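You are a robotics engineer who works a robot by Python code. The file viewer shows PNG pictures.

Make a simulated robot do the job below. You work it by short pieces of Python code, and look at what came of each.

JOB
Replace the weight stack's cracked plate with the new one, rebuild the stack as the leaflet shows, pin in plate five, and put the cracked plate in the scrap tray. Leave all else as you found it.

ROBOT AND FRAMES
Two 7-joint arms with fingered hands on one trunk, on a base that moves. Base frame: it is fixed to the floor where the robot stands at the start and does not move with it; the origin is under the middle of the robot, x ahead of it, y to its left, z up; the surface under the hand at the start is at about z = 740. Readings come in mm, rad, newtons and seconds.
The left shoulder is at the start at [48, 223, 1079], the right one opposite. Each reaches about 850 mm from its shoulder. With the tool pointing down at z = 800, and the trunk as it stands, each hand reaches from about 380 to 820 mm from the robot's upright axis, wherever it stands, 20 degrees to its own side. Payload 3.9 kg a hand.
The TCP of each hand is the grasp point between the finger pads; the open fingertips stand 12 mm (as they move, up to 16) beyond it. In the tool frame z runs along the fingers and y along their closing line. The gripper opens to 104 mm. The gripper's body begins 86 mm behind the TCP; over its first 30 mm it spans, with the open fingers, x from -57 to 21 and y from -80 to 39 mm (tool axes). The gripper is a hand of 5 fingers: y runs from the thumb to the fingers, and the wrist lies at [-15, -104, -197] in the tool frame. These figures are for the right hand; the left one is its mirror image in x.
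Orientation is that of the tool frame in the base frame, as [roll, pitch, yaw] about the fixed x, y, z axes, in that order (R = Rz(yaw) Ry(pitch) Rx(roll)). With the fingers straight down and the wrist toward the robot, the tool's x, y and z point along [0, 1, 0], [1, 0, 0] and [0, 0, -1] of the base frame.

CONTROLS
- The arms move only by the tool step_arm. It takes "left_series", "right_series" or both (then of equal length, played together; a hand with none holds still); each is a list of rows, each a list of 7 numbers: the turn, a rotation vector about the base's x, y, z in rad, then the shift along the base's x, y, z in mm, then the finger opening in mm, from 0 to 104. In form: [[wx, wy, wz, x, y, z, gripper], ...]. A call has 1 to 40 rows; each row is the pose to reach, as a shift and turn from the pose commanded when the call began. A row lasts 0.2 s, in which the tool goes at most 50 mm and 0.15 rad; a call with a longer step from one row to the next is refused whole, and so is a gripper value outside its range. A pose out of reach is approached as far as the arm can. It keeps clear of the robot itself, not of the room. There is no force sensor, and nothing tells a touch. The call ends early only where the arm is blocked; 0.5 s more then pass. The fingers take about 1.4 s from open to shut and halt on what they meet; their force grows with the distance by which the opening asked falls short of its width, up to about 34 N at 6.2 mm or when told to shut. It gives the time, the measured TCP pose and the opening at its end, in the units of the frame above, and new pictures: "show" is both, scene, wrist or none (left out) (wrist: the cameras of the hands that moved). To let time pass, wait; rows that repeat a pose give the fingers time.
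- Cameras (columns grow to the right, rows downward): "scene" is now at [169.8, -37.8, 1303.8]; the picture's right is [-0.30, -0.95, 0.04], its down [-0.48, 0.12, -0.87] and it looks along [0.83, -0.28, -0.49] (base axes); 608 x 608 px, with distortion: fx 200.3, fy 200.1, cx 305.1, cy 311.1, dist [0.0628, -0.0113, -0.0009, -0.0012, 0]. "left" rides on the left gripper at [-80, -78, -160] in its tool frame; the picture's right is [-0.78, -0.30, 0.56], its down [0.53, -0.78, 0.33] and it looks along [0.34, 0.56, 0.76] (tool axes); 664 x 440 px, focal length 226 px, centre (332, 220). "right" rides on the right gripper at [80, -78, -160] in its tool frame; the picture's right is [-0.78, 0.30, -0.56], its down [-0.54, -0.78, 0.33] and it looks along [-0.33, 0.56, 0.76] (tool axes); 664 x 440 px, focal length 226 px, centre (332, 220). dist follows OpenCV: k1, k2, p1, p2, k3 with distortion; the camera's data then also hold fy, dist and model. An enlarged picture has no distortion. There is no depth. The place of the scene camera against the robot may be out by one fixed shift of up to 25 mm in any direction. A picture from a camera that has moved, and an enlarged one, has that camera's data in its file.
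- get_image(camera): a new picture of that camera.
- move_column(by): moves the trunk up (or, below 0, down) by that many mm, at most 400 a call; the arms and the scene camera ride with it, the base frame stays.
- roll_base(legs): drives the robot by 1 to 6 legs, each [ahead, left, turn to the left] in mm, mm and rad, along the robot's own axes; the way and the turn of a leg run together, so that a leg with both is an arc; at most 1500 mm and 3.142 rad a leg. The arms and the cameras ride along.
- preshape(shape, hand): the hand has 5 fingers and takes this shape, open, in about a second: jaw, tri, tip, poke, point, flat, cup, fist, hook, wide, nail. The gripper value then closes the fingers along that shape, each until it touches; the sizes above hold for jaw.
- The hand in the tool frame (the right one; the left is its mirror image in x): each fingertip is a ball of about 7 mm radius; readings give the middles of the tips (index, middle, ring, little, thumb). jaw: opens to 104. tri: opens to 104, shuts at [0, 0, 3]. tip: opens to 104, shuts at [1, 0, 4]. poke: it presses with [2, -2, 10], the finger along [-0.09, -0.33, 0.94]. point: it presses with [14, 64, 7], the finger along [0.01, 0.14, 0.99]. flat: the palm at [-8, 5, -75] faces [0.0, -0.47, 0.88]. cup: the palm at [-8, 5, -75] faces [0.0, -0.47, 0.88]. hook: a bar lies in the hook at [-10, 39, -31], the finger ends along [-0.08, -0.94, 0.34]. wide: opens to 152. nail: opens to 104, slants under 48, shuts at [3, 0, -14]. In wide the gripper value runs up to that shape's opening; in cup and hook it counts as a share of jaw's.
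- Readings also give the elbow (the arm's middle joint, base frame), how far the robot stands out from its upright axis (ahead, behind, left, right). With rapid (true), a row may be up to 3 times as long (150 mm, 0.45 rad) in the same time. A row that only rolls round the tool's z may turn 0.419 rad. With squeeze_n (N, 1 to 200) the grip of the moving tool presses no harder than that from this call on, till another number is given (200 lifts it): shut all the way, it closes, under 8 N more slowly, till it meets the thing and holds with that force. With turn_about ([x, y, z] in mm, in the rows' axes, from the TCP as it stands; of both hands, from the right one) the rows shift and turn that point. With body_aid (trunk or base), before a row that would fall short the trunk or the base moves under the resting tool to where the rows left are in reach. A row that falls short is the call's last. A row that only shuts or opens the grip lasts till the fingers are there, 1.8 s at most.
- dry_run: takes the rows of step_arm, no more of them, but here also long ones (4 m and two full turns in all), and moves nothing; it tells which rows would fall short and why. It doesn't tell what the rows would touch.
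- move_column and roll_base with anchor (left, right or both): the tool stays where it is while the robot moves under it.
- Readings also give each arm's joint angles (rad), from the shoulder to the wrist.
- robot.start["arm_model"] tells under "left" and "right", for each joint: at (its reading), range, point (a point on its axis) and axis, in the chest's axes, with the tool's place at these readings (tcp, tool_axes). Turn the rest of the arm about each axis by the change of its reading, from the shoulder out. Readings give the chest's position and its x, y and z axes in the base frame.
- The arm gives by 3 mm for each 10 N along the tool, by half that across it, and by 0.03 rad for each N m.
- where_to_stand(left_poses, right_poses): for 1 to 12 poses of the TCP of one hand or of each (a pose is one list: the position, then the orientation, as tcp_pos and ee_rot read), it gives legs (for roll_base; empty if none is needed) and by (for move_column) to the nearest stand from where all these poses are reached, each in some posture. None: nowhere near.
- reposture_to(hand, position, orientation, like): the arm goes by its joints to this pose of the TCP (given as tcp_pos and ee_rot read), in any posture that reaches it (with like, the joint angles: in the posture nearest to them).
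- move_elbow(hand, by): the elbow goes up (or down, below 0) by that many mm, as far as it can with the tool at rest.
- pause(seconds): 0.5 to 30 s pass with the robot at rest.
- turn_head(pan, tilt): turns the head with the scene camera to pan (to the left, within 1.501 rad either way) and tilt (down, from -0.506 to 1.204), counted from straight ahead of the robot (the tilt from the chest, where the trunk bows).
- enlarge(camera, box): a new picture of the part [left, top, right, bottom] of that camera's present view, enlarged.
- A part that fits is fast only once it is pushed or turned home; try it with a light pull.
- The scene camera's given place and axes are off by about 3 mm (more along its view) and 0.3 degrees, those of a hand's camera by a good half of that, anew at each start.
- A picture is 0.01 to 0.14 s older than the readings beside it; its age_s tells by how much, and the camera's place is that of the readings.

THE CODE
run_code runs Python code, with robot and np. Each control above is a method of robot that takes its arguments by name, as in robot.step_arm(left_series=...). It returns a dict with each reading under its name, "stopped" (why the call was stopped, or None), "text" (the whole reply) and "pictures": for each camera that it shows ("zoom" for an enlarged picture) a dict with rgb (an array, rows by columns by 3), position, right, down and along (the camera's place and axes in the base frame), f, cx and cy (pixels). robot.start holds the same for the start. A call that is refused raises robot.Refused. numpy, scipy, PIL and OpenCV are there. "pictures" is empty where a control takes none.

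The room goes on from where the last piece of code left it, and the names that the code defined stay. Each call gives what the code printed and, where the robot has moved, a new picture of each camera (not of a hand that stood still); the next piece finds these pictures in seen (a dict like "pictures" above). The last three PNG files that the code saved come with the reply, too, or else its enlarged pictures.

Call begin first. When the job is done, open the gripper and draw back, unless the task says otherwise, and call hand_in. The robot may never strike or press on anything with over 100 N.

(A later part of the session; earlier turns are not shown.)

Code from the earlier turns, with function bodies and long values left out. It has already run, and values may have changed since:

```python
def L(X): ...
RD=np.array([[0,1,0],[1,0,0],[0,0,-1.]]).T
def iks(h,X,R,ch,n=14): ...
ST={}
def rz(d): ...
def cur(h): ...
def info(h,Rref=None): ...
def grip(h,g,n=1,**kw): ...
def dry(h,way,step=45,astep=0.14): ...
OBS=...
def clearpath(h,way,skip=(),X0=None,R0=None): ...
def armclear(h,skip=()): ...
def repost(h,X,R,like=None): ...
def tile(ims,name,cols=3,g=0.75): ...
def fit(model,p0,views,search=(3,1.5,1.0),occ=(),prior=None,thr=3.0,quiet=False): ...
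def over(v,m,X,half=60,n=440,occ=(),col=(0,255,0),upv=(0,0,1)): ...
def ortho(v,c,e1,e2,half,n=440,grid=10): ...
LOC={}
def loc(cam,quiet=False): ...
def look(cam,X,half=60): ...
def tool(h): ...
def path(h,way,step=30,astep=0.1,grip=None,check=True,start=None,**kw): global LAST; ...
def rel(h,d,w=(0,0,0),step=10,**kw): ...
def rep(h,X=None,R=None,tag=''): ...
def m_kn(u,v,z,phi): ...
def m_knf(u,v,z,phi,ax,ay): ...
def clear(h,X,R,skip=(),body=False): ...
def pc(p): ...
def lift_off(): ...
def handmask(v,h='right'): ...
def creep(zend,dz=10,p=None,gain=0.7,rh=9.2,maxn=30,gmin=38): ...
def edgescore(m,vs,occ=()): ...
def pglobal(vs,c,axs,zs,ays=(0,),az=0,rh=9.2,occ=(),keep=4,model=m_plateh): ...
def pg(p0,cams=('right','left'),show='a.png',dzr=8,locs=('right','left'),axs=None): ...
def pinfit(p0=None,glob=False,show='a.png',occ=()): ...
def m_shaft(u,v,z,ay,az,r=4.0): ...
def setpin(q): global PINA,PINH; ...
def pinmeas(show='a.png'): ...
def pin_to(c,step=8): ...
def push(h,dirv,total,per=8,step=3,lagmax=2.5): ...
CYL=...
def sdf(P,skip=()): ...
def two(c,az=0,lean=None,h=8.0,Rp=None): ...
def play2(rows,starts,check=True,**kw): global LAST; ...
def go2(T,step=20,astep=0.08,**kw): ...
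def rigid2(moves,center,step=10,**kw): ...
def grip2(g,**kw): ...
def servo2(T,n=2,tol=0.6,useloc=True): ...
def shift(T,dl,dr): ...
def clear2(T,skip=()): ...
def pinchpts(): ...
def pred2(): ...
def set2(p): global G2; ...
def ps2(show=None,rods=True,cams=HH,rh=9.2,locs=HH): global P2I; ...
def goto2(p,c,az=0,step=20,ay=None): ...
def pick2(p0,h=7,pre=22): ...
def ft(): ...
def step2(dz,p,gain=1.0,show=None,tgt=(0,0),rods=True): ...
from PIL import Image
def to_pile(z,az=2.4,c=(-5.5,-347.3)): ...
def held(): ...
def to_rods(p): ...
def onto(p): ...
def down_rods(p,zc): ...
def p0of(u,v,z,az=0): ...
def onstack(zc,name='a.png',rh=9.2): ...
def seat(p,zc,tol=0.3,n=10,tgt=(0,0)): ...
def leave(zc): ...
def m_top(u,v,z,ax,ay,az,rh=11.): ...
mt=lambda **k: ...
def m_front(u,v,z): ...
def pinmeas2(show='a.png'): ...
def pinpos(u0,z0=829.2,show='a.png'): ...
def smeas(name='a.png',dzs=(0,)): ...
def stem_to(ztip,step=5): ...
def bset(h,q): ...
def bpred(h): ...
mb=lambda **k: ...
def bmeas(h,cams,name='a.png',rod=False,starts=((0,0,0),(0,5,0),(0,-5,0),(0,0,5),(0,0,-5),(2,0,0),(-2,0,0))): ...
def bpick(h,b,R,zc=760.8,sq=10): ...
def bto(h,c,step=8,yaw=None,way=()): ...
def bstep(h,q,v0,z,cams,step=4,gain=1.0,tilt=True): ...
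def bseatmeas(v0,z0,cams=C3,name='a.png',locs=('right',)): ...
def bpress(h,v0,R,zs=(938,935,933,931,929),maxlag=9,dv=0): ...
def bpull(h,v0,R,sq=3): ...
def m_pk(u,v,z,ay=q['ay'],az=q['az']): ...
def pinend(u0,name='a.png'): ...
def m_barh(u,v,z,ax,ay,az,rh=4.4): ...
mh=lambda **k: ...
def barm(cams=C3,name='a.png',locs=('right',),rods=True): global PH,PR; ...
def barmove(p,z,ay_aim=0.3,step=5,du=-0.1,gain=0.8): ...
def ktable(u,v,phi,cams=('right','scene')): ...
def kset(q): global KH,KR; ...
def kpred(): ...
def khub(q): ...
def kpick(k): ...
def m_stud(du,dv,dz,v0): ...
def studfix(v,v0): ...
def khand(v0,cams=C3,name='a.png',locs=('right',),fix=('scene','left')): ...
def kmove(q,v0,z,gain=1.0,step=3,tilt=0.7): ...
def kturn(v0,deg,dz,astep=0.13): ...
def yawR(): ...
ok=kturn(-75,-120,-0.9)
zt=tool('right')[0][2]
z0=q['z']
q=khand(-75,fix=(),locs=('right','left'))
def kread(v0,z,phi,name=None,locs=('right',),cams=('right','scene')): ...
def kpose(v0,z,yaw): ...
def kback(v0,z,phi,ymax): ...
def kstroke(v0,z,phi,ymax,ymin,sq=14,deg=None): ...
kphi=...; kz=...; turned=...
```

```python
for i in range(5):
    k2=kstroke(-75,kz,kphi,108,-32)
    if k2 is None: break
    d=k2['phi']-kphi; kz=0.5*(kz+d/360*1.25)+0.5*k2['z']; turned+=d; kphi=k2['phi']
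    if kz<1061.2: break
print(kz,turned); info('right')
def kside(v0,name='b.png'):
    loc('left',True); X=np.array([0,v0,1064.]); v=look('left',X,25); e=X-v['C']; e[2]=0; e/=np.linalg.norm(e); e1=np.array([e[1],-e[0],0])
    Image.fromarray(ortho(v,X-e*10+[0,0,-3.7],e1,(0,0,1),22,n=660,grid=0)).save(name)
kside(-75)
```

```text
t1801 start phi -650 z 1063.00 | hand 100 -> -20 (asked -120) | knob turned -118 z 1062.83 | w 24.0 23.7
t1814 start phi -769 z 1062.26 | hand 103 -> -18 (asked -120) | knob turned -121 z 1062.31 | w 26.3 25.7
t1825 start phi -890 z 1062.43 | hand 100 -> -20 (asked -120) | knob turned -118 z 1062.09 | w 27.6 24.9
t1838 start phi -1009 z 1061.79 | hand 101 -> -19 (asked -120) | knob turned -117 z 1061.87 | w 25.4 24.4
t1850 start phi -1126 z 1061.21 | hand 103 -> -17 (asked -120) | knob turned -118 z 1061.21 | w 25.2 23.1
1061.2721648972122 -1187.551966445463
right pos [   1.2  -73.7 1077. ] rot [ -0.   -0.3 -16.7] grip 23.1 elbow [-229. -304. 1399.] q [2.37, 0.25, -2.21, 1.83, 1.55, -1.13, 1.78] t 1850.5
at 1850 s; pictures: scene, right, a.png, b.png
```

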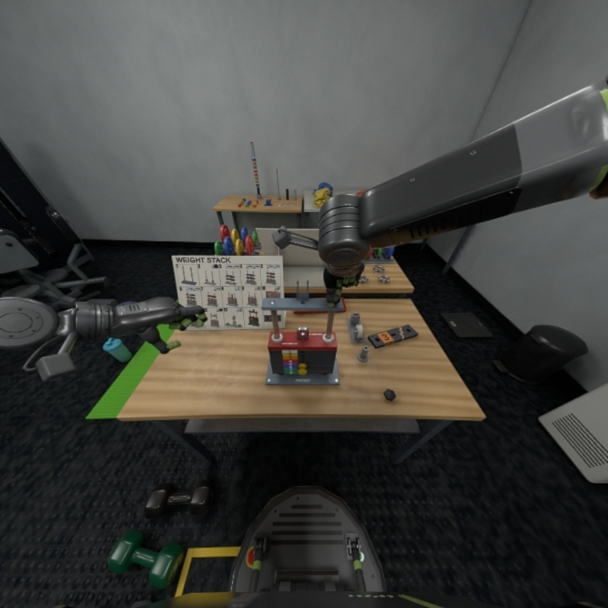

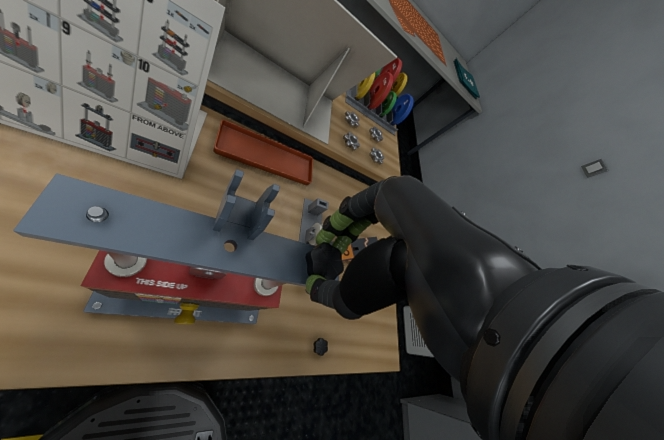

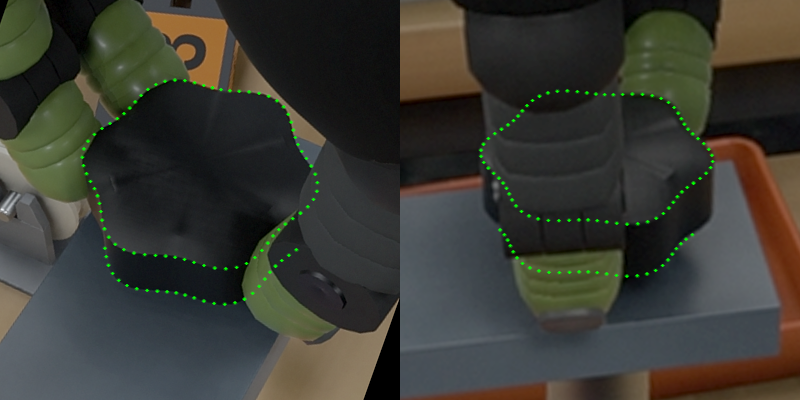

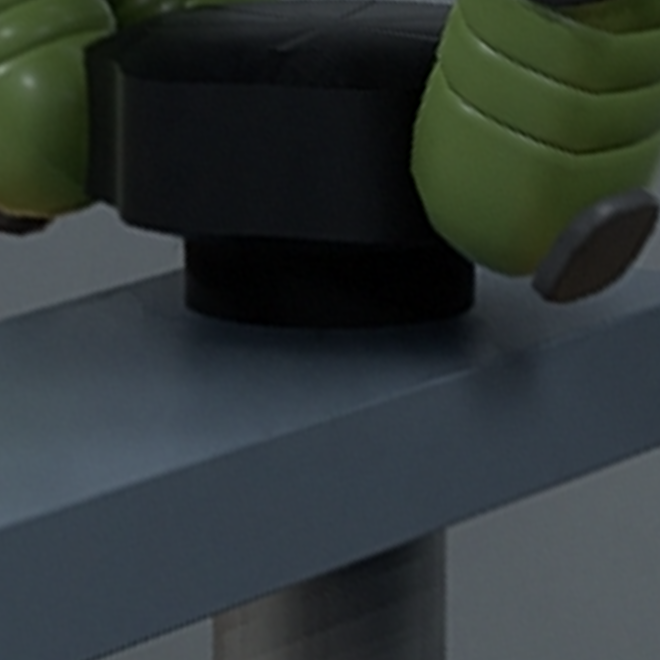

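```python
def kfine(v0,z,phi,ymax,ymin,sq=14,stepdeg=20,stop=14):
    ok,y1=kback(v0,z,phi,ymax)
    k=kread(v0,z,phi); X,R=kpose(v0,k['z']*0.5+z*0.5,y1+k['phi']-phi)
    if np.abs(tool('right')[0]-X).max()>0.9 or abs(k['phi']-phi)>5: path('right',[(X,R)],step=5); loc('right',True)
    w=grip('right',0,squeeze_n=sq); y0=yawR(); p0=ph=k['phi']; zz=k['z']; asked=0; tight=False
    while y0+asked-stepdeg>=ymin and asked>-119:
        kturn(v0,-stepdeg,-stepdeg/360*1.25); asked-=stepdeg
        k=kread(v0,zz,ph-stepdeg*0.5,name='a.png'); ph=k['phi']
        print('  asked %d hand %.1f knob %.1f z %.2f w %.1f'%(asked,yawR()-y0,ph-p0,k['z'],ST['right_grip_width']))
        if ph-p0-asked>stop: tight=True; break
    return dict(z=k['z'],phi=ph),tight
for i in range(3):
    k2,tight=kfine(-75,kz,kphi,108,-32); d=k2['phi']-kphi; turned+=d; kz=0.5*(kz+d/360*1.25)+0.5*k2['z']; kphi=k2['phi']; print(turned,kz,tight)
    if tight: break
kside(-75)
```

```text
asked -20 hand -19.7 knob -16.0 z 1060.99 w 25.3
  asked -40 hand -39.8 knob -37.1 z 1061.93 w 25.2
  asked -60 hand -59.7 knob -55.6 z 1061.46 w 24.8
  asked -80 hand -79.7 knob -76.8 z 1061.50 w 24.8
  asked -100 hand -99.7 knob -97.9 z 1061.18 w 25.7
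  asked -120 hand -119.8 knob -116.7 z 1060.84 w 26.6
-1304.7204652821872 1060.8546476244971 False
  asked -20 hand -19.7 knob -16.1 z 1061.12 w 22.9
  asked -40 hand -39.7 knob -36.6 z 1061.11 w 23.9
  asked -60 hand -59.5 knob -54.3 z 1060.94 w 24.0
-1359.0140882562198 1060.8045911713507 False
  asked -20 hand -19.6 knob -10.3 z 1061.38 w 23.7
  asked -40 hand -39.6 knob -27.4 z 1061.00 w 23.8
  asked -60 hand -59.0 knob -38.3 z 1060.75 w 23.7
-1396.7307300552873 1060.7097691114702 True
at 1885 s; pictures: scene, right, a.png, b.png
```

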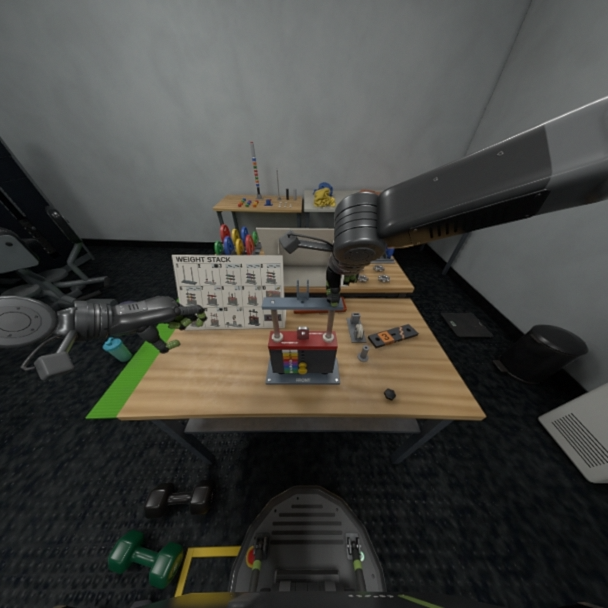

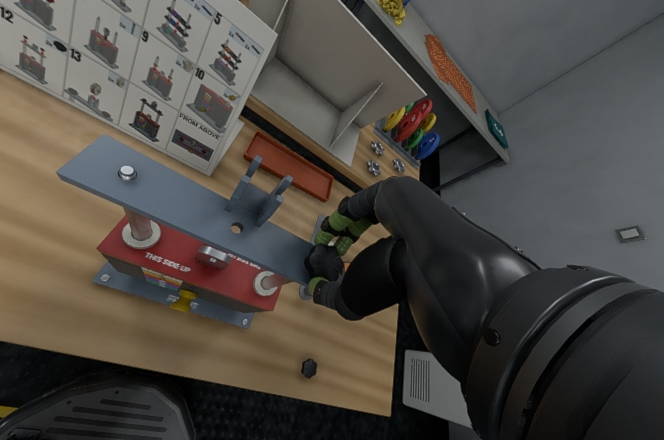

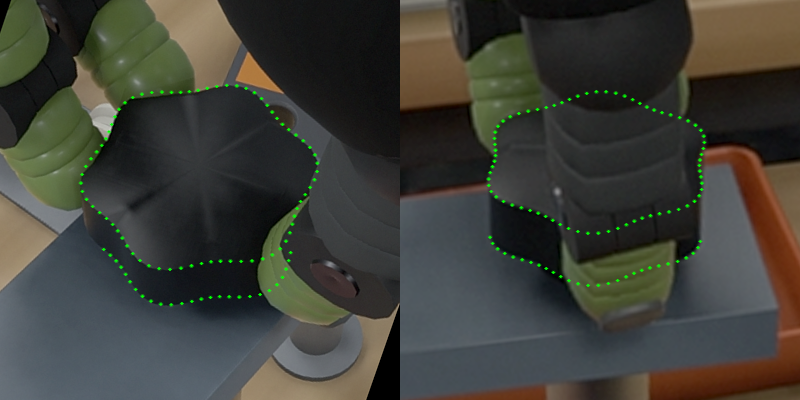

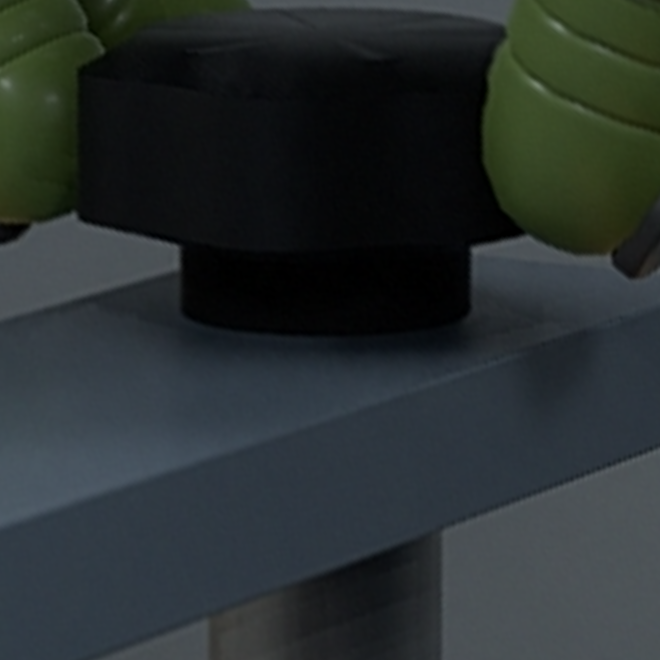

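```python
k2,tight=kfine(-75,kz,kphi,90,-32,sq=24,stepdeg=10,stop=18); d=k2['phi']-kphi; turned+=d; kphi=k2['phi']; print(turned,k2,tight)
```

```text
asked -10 hand -9.7 knob 0.2 z 1061.07 w 19.4
  asked -20 hand -19.6 knob -0.2 z 1060.73 w 18.8
-1396.1959985838882 {'z': 1060.7315547380647, 'phi': -1453.3199663256269} True
at 1893 s; pictures: scene, right, a.png
```

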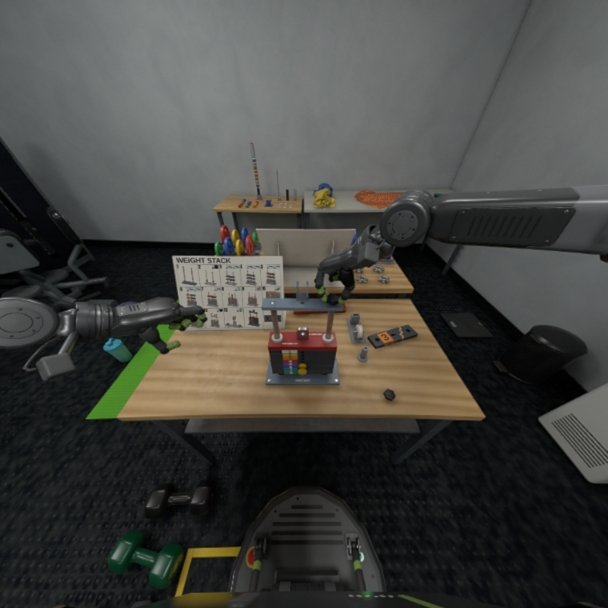

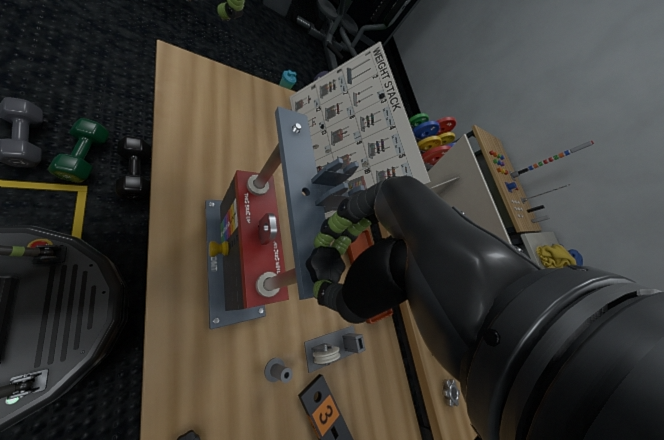

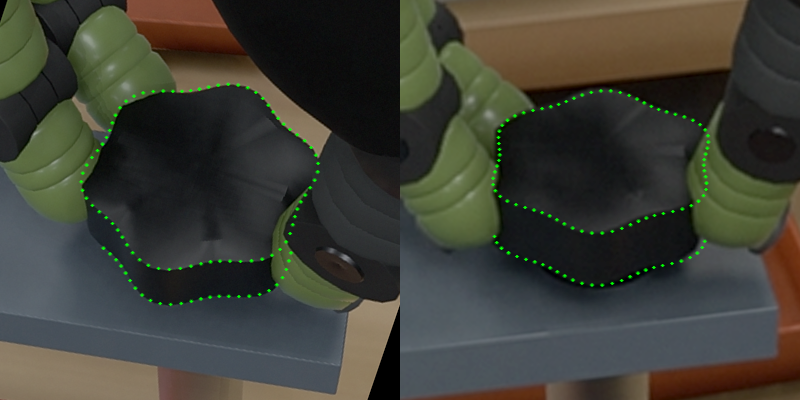

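```python
import inspect
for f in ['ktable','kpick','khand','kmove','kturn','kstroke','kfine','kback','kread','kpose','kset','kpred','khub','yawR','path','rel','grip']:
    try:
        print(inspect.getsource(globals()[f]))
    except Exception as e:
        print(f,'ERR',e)
print(OBS); print(CYL)
```

```text
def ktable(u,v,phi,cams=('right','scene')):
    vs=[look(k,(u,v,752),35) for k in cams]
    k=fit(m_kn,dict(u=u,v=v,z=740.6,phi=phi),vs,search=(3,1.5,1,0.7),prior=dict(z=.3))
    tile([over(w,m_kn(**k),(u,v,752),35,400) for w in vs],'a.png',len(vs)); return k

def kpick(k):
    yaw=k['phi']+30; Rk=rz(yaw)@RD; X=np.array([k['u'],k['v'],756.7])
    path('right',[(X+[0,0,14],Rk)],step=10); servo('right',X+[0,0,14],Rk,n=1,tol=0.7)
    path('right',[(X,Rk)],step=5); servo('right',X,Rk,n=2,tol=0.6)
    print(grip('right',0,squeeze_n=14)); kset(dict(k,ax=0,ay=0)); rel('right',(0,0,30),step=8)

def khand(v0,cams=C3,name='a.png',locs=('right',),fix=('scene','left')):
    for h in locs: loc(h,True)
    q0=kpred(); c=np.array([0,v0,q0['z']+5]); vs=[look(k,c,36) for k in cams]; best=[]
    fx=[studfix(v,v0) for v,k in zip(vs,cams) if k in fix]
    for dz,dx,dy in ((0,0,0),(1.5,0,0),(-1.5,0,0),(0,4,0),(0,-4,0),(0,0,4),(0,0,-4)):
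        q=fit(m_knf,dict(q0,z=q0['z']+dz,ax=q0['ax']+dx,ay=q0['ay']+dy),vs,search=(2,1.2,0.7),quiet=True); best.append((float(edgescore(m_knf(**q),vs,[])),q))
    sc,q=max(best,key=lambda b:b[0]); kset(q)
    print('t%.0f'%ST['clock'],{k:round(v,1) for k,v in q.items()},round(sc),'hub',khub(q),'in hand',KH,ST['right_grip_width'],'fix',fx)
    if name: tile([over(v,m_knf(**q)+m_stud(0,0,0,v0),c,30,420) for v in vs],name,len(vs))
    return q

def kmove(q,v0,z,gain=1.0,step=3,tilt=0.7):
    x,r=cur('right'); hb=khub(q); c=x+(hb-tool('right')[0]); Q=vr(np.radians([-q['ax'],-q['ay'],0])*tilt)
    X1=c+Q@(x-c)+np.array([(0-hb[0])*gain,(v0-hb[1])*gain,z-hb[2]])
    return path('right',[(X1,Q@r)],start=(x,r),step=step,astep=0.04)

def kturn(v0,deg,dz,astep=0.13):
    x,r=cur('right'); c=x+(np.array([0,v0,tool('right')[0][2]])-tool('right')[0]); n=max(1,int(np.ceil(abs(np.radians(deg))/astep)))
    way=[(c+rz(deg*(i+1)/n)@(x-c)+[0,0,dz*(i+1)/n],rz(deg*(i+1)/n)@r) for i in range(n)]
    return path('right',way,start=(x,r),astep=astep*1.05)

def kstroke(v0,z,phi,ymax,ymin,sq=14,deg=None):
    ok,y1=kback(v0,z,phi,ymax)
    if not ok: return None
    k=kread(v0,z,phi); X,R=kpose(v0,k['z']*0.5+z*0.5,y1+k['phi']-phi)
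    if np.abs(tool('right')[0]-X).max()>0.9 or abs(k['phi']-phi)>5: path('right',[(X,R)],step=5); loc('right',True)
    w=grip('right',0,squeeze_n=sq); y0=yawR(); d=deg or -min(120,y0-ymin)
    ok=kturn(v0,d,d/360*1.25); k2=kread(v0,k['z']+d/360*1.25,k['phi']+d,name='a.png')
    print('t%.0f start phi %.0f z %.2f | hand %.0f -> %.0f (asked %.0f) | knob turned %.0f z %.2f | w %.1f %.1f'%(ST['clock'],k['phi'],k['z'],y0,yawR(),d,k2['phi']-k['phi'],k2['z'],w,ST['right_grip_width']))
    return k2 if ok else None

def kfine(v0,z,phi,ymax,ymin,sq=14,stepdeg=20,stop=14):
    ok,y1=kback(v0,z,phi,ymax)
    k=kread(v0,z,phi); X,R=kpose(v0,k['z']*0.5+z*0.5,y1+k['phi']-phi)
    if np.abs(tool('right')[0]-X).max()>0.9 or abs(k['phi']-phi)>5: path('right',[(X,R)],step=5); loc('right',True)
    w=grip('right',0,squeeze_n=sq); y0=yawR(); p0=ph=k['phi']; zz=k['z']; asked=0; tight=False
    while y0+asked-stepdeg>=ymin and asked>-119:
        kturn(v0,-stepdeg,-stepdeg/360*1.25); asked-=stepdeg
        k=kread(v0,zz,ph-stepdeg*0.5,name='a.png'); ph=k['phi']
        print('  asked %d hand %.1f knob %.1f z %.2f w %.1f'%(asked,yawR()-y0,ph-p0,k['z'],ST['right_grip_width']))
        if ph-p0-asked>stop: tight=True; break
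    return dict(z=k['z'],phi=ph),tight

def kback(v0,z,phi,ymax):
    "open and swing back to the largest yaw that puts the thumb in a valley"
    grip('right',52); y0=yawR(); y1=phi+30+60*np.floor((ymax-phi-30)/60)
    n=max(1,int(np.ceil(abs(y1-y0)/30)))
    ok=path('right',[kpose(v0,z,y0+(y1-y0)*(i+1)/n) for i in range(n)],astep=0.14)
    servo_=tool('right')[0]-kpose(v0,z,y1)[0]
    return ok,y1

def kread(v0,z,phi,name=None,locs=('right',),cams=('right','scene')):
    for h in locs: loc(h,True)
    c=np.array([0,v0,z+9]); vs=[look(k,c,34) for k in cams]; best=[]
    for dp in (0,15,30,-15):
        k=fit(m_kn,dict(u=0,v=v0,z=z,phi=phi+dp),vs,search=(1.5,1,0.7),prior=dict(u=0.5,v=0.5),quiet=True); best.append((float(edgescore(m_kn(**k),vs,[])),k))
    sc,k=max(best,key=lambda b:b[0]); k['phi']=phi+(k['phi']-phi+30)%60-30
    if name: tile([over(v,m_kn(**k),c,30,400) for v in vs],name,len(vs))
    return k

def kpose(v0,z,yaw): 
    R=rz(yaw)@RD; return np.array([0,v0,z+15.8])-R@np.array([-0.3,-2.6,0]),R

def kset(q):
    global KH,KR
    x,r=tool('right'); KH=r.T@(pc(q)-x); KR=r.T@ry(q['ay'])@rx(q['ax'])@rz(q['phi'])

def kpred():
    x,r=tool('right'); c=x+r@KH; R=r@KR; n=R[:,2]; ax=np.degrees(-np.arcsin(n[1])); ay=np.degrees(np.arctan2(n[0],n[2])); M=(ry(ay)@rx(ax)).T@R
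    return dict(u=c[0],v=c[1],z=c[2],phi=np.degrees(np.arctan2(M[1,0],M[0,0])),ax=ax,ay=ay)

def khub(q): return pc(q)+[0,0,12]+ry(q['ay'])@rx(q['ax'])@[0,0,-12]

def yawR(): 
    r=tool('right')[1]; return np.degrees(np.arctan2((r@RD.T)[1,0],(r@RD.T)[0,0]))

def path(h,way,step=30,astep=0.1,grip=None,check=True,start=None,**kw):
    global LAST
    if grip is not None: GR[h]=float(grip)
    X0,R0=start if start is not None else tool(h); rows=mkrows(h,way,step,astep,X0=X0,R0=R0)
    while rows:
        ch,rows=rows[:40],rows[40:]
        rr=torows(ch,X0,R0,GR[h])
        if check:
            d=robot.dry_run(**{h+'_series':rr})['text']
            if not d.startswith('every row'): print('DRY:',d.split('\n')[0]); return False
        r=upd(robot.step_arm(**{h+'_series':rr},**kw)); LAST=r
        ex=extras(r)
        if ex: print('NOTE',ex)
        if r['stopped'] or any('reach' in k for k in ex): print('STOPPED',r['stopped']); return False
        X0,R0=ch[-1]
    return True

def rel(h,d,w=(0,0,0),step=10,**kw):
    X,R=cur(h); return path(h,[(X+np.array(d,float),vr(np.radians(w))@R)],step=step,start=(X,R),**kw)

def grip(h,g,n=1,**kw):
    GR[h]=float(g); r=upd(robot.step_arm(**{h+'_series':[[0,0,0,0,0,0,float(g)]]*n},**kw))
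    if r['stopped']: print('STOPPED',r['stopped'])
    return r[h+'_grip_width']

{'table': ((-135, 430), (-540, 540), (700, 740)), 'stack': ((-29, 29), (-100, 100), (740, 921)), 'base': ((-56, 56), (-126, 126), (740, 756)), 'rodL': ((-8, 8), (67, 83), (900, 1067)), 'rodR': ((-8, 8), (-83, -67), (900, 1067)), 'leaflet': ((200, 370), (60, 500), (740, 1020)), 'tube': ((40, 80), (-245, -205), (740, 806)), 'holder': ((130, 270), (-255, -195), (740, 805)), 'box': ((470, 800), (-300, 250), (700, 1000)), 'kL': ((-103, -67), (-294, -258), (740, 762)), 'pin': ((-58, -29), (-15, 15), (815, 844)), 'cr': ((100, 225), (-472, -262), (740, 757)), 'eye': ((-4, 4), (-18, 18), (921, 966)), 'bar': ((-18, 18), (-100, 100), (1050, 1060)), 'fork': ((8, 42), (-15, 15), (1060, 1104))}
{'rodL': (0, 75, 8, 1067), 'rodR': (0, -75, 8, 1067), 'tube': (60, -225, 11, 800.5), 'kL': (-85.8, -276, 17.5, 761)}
at 1893 s; pictures: none, as the robot has not moved
```

```python
print(grip('right',52)); print(rel('right',(0,0,50),step=10))
OBS['kR']=((-18,18),(-93,-57),(1060,1081)); CYL['kR']=(0,-75,18,1081)
rep()
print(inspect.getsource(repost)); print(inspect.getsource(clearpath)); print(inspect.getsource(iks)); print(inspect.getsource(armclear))
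print(tool('right'),yawR())
```

```text
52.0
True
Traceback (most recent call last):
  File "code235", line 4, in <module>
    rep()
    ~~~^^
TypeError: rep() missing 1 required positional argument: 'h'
at 1896 s; pictures: scene, right
```

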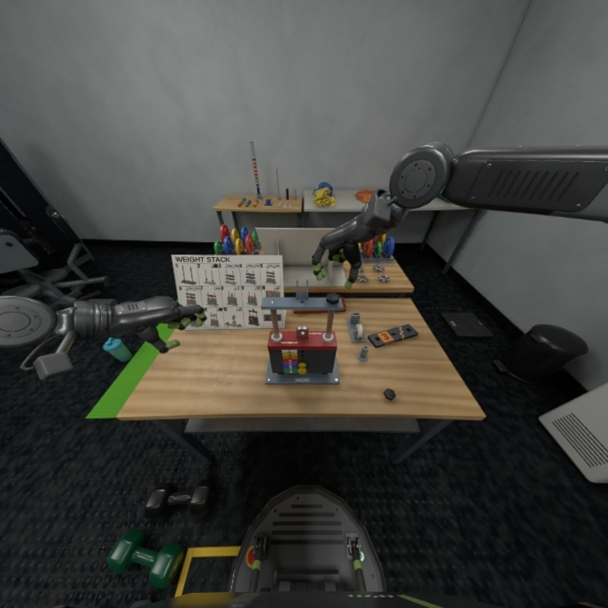

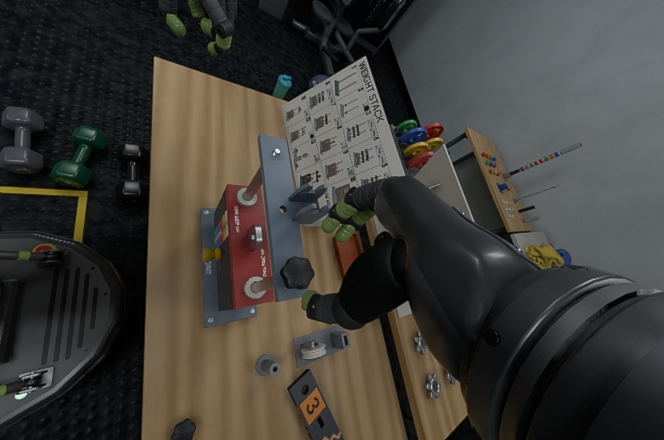

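```python
rep('right')
print(tool('right'),yawR())
```

```text
right at [   2.4  -72.4 1127. ]  rot [0.17, 0.16, 55.9] grip 52.0
(array([   2.4,  -72.4, 1127. ]), array([[-0.8,  0.6, -0. ],
       [ 0.6,  0.8,  0. ],
       [ 0. , -0. , -1. ]])) 55.903233658939385
at 1896 s; pictures: none, as the robot has not moved
```

```python
Rk=rz(37.3)@RD
way=[(np.array([0,-80,1140.]),rz(56)@RD),(np.array([-86,-276,1100.]),Rk),(np.array([-85.8,-275.9,900.]),Rk),(np.array([-85.8,-275.9,800.]),Rk)]
print(clearpath('right',way,skip=('kL','table')))
dry('right',way)
```

```text
(39, 'fork', (9, 22, 4))
every row is in reach
right fingertips at the last pose, as now bent (base frame): [[383.0, -401.0, 796.0], [388.0, -417.0, 796.0], [354.0, -443.0, 855.0], [355.0, -454.0, 862.0], [321.0, -426.0, 797.0]]
at 1896 s; pictures: scene
```

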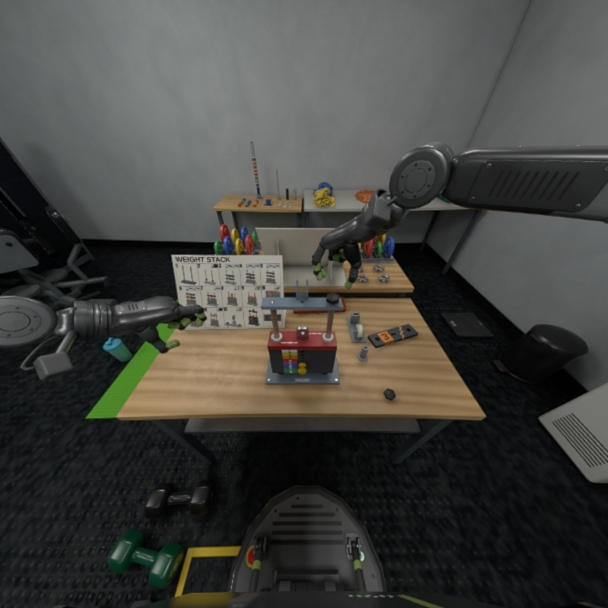

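```python
print(path('right',way,step=30)); rep('right'); print(ST['right_elbow'], L(ST['right_elbow']))
loc('right')
k=ktable(-85.8,-275.9,7.3); print(k)
```

```text
True
 right at [ -87.  -276.1  798.3]  rot [-0.03, 0.09, 37.53] grip 52.0
[26.5, -569.6, 1161.7] [-332.5 -539.6 1161.7]
loc right n 49 e 0.42 sd [0.1 0.2 0.1] tcp [ -87.8 -276.2  799.2] vs reading [-1.5 -0.2  1.7]
{'u': -85.05, 'v': -275.4, 'z': 740.04, 'phi': 6.96} n 198 med 0.18 inl 0.70
{'u': -85.04548539848403, 'v': -275.3964791212227, 'z': 740.0446131265435, 'phi': 6.961446318083759}
at 1902 s; pictures: scene, right, a.png
```

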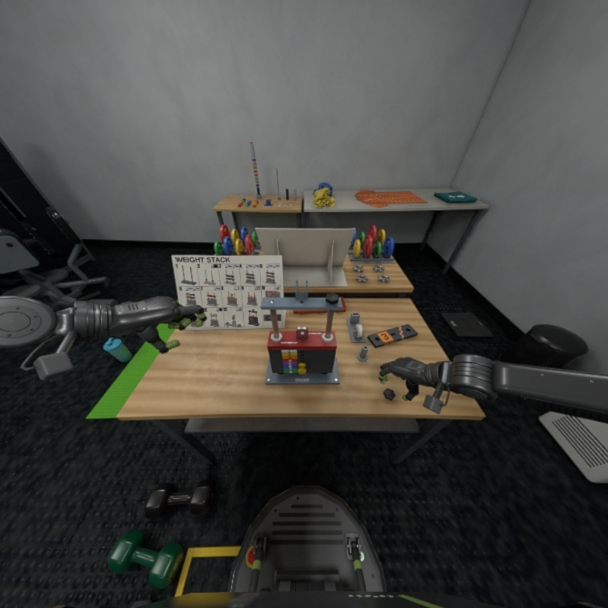

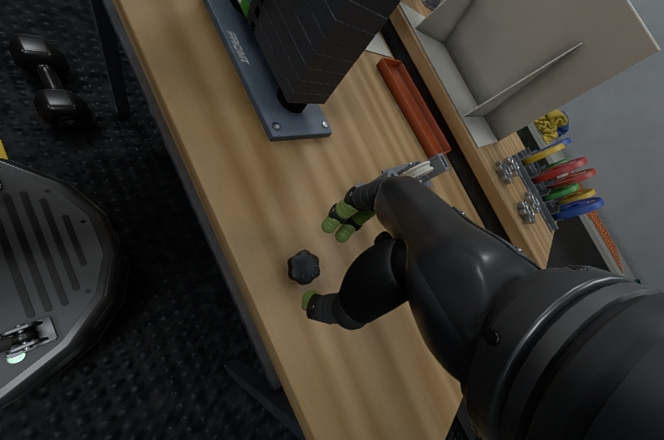

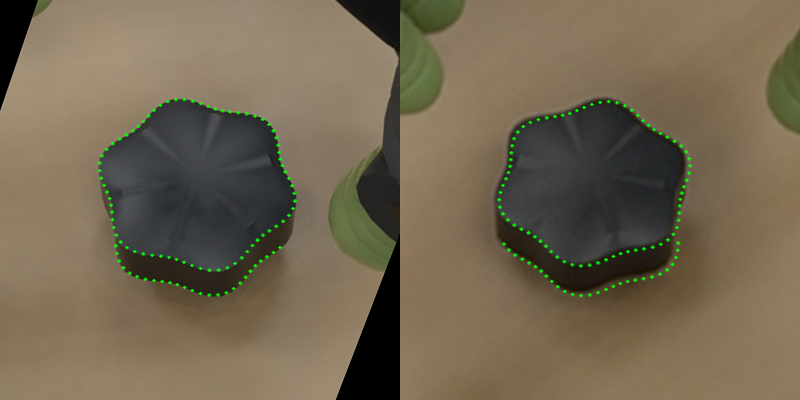

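```python
kpick(k); loc('right',True); print(KH, ST['right_grip_width'])
q0=kpred(); c=pc(q0)+[0,0,5]; vs=[look(kk,c,36) for kk in ('right','scene')]
q=fit(m_knf,q0,vs,search=(2,1.2,0.7)); print(q0); 
tile([over(v,m_knf(**q),c,32,420) for v in vs],'a.png',2)
```

```text
servo1 right at [ -85.5 -275.1  771.6] err [-0.5  0.2  0.9] rot [-0.03, 0.06, 0.07] grip 52.0
servo0 right at [ -84.7 -275.   756.1] err [ 0.4  0.4 -0.6] rot [-0.06, 0.1, 0.0] grip 52.0
26.9
[-0.2 -0.9 16.6] 25.8
{'u': -83.08, 'v': -276.59, 'z': 767.17, 'phi': 7.3, 'ax': 0.19, 'ay': 0.69} n 196 med 0.17 inl 0.82
{'u': np.float64(-84.86954696932146), 'v': np.float64(-276.41634698417386), 'z': np.float64(769.1248890703596), 'phi': np.float64(6.968447703163213), 'ax': np.float64(-0.001420913375603384), 'ay': np.float64(-0.013673916448739849)}
at 1907 s; pictures: scene, right, a.png
```

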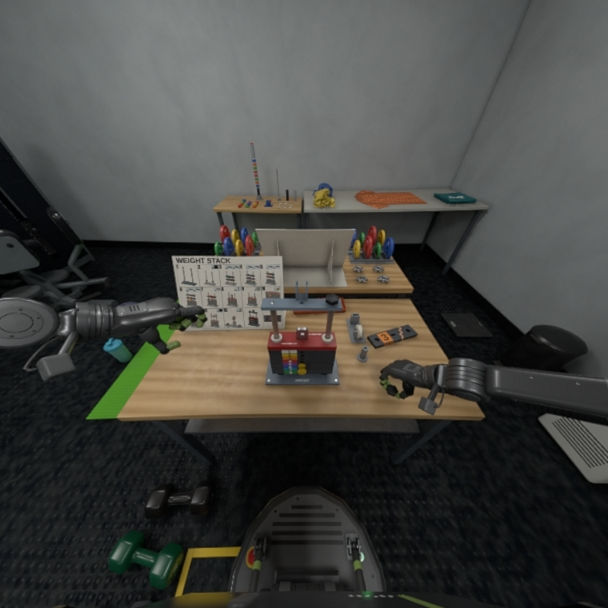

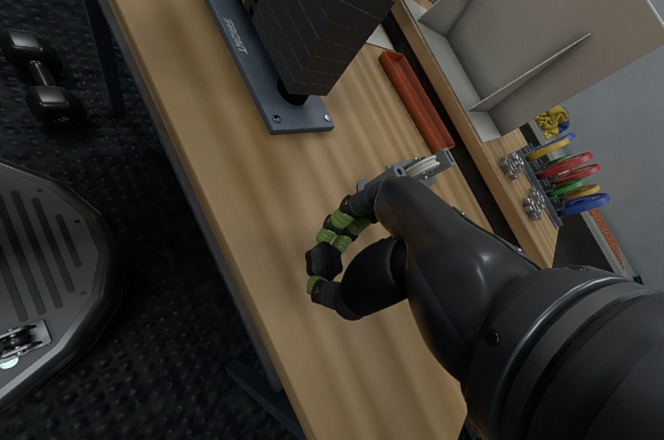

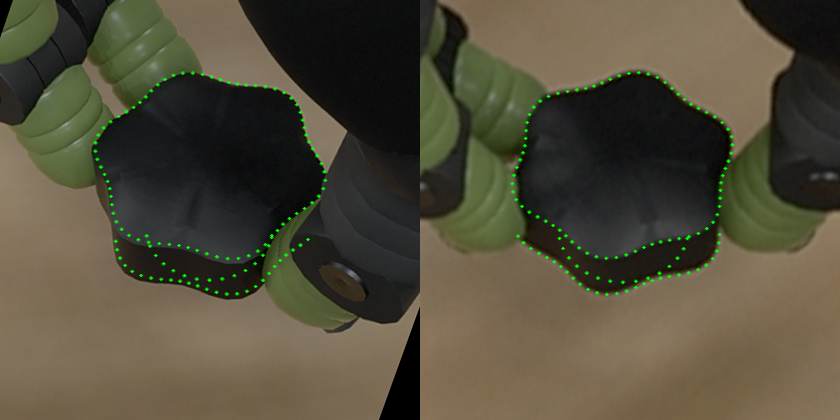

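```python
kset(q); OBS.pop('kL',None); CYL.pop('kL',None)
way=[(np.array([-85,-276,900.]),rz(37)@RD),(np.array([-85,-240,1130.]),rz(60)@RD),(np.array([-70,-80,1130.]),rz(90)@RD),(np.array([-50,75,1125.]),rz(115)@RD),(np.array([0,75,1110.]),rz(120)@RD),(np.array([0,75,1094.]),rz(120)@RD)]
print(clearpath('right',way,skip=('table',)))
dry('right',way+[(np.array([0,75,1078.]),rz(120)@RD),(np.array([0,75,1078.]),rz(60)@RD),(np.array([0,75,1078.]),rz(0)@RD)])
for y in (-30,-15,0,30,60,90,120,135): print(y,clear('right',np.array([0,75,1077.]),rz(y)@RD,('rodL','bar')))
print(ST['left_elbow'],ST['left_tcp_pos'])
```

```text
(19, 'rodL', (0, -22, 4))
every row is in reach
right fingertips at the last pose, as now bent (base frame): [[589.0, -124.0, 1074.0], [582.0, -141.0, 1074.0], [554.0, -146.0, 1144.0], [549.0, -157.0, 1149.0], [548.0, -117.0, 1075.0]]
-30 (15, 'fork', (-30, 30, -42))
-15 (18, 'fork', (-48, 22, -53))
0 (20, 'fork', (-48, 22, -53))
30 (26, 'fork', (-40, 2, -48))
60 (30, 'fork', (1, -30, -30))
90 (19, 'fork', (1, -30, -30))
120 (22, 'fork', (1, -30, -30))
135 (26, 'fork', (1, -30, -30))
[329.0, 463.2, 1180.8] [563.3, 66.4, 1021.5]
at 1907 s; pictures: scene
```

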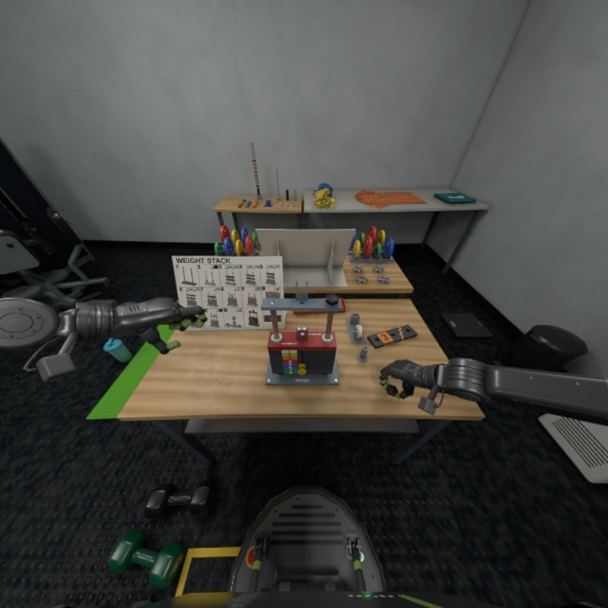

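```python
print(path('right',way,step=25)); rep('right'); print(L(ST['right_elbow']))
loc('left',True); loc('scene',True)
q=khand(75)
```

```text
True
 right at [  -1.    75.9 1094.3]  rot [0.06, -0.29, 119.6] grip 27.3
[-149.6 -225.8 1251.7]
Traceback (most recent call last):
  File "code241", line 3, in <module>
    loc('left',True); loc('scene',True)
                      ~~~^^^^^^^^^^^^^^
  File "code31", line 31, in loc
    Rt=R@CT[cam][1].T; Xt=C-Rt@CT[cam][0]; v['tool']=(Xt,Rt)
         ~~^^^^^
KeyError: 'scene'
at 1915 s; pictures: scene, right, 10495_zoom.png, 10496_zoom.png, 10497_zoom.png
```

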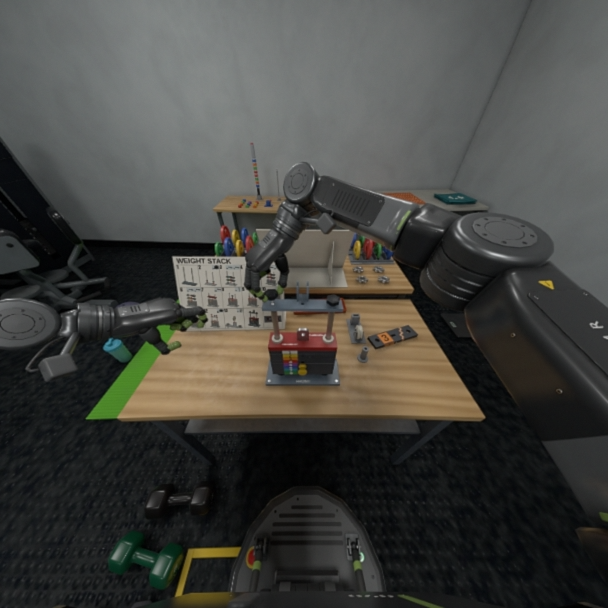

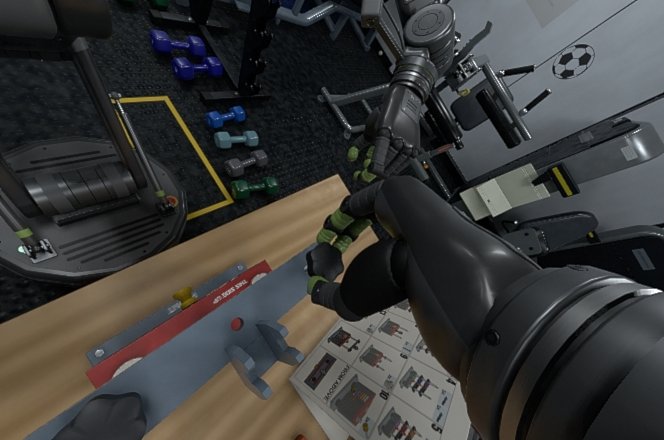

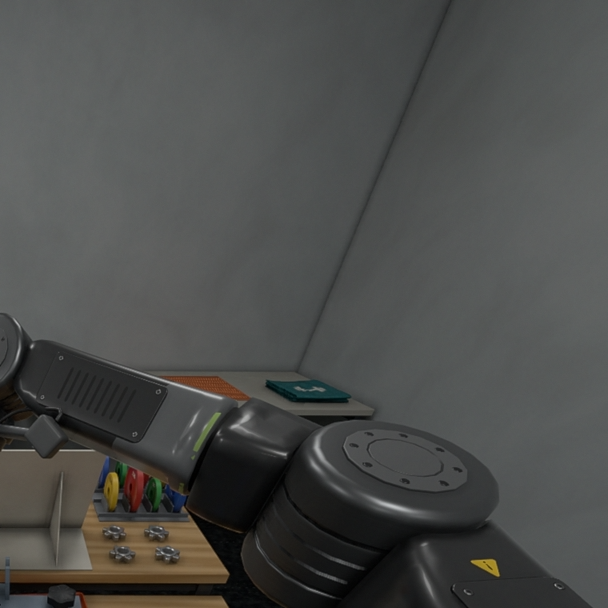

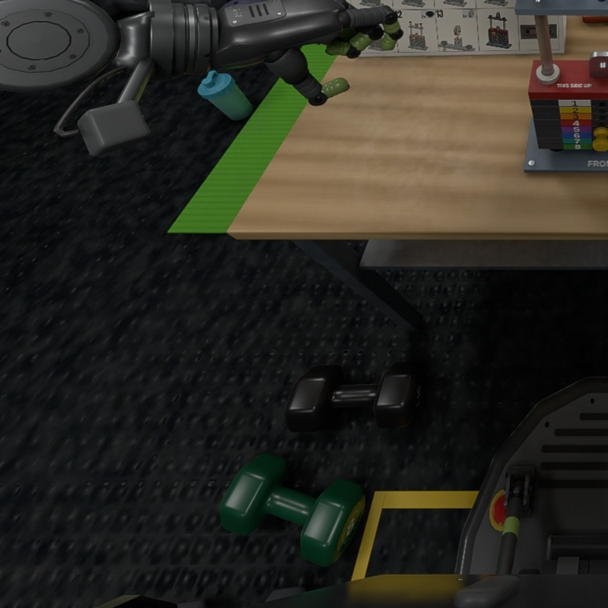

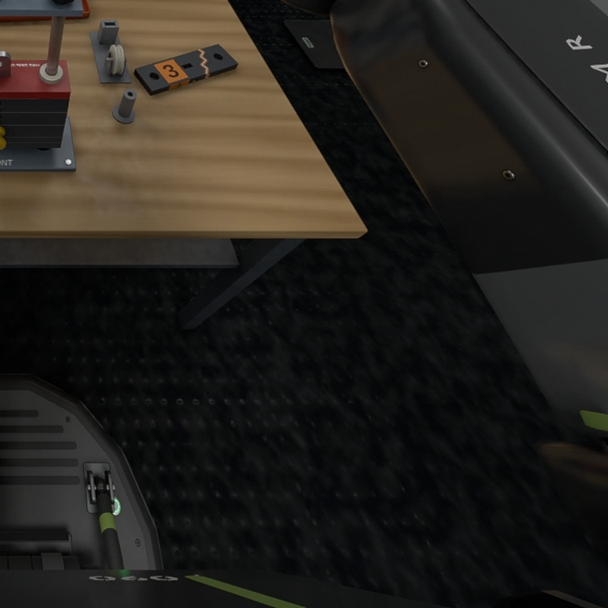

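```python
q=khand(75)
```

```text
t1915 {'u': -0.6, 'v': 76.7, 'z': 1077.1, 'phi': 90.0, 'ax': -0.3, 'ay': -1.2} 4742 hub [  -0.3   76.6 1077.1] in hand [-1.  -0.8 16.6] 27.3 fix [array([ 0.1, -0.1,  0.1]), array([-0.1, -0.4,  0.3])]
at 1915 s; pictures: a.png
```

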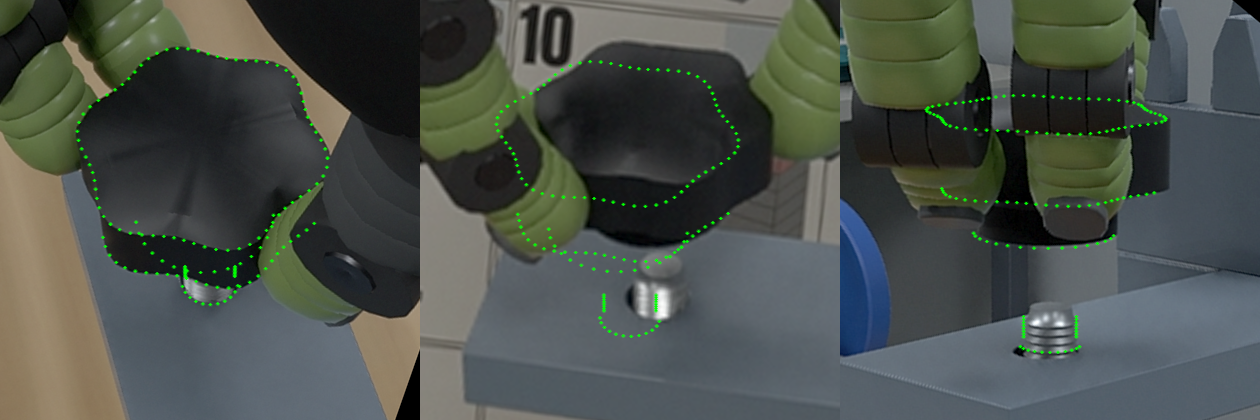

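```python
LOC.pop('scene',None)
q=khand(75,name=None); kmove(q,75,1070); q=khand(75)
```

```text
t1915 {'u': -0.6, 'v': 76.4, 'z': 1077.5, 'phi': 90.0, 'ax': -1.6, 'ay': -2.2} 6094 hub [  -0.2   76.1 1077.5] in hand [-0.9 -1.1 16.1] 27.3 fix [array([ 0.6, -0.2,  0.4]), array([-0.1, -0.5,  0.2])]
t1916 {'u': 0.4, 'v': 73.6, 'z': 1070.4, 'phi': 90.4, 'ax': 0.0, 'ay': -0.2} 6104 hub [   0.5   73.6 1070.4] in hand [-0.9 -1.5 15.8] 27.3 fix [array([ 0.4, -0. ,  0.5]), array([-0. , -0.3,  0.2])]
at 1916 s; pictures: scene, right, a.png
```

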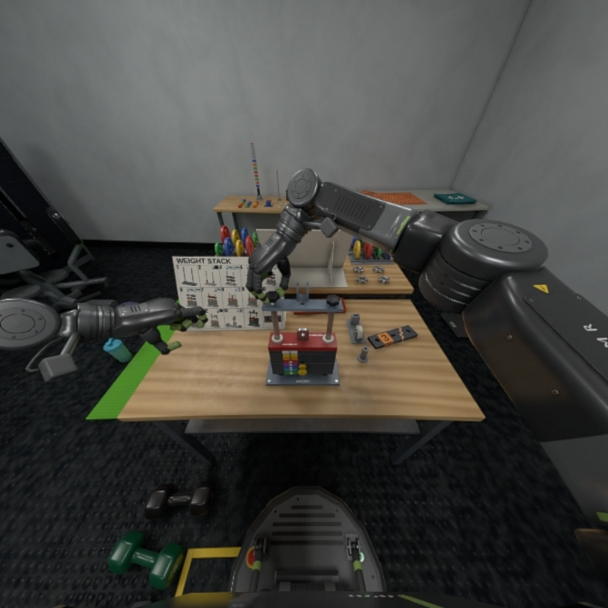

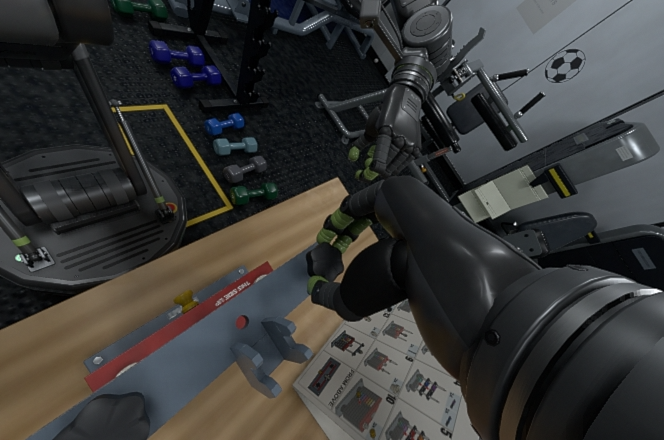

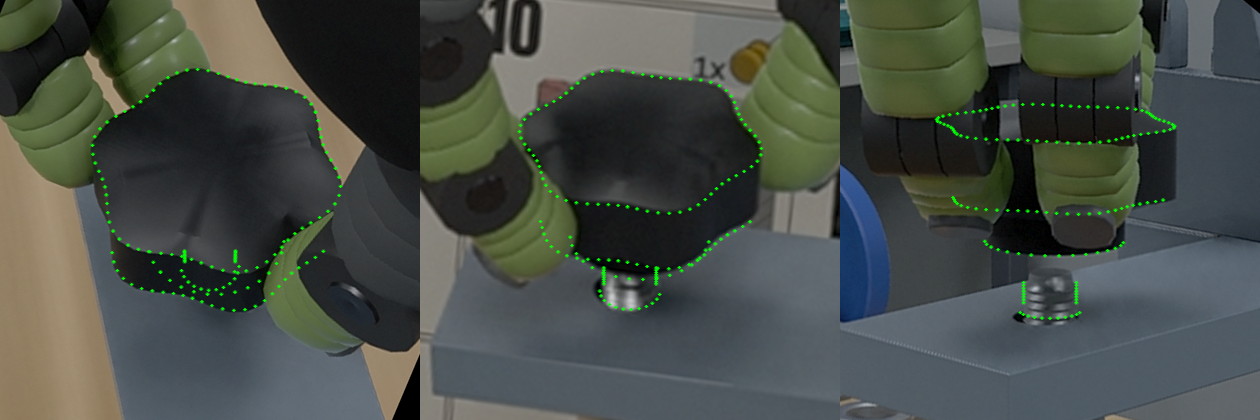

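```python
for i in range(4):
    hb=khub(q)
    if np.hypot(hb[0],hb[1]-75)<0.8: break
    kmove(q,75,1069.5,gain=0.7); q=khand(75)
hb=khub(q)
if np.hypot(hb[0],hb[1]-75)<1.0:
    kmove(q,75,1064.3,gain=0.7,step=1.5); q=khand(75)
```

```text
t1917 {'u': -0.0, 'v': 75.3, 'z': 1070.0, 'phi': 90.4, 'ax': -0.5, 'ay': -0.7} 6027 hub [   0.1   75.2 1070. ] in hand [-1.  -1.6 16.2] 27.3 fix [array([0.3, 0.1, 0.5]), array([-1.7, -0.5, -0.1])]
t1918 {'u': 0.2, 'v': 75.0, 'z': 1064.9, 'phi': 90.8, 'ax': -0.1, 'ay': -0.0} 5208 hub [   0.2   75.  1064.9] in hand [-0.9 -1.7 15.7] 27.4 fix [array([0.2, 0.5, 0.4]), array([ 1.1,  0.4, -0.1])]
at 1918 s; pictures: scene, right, a.png
```

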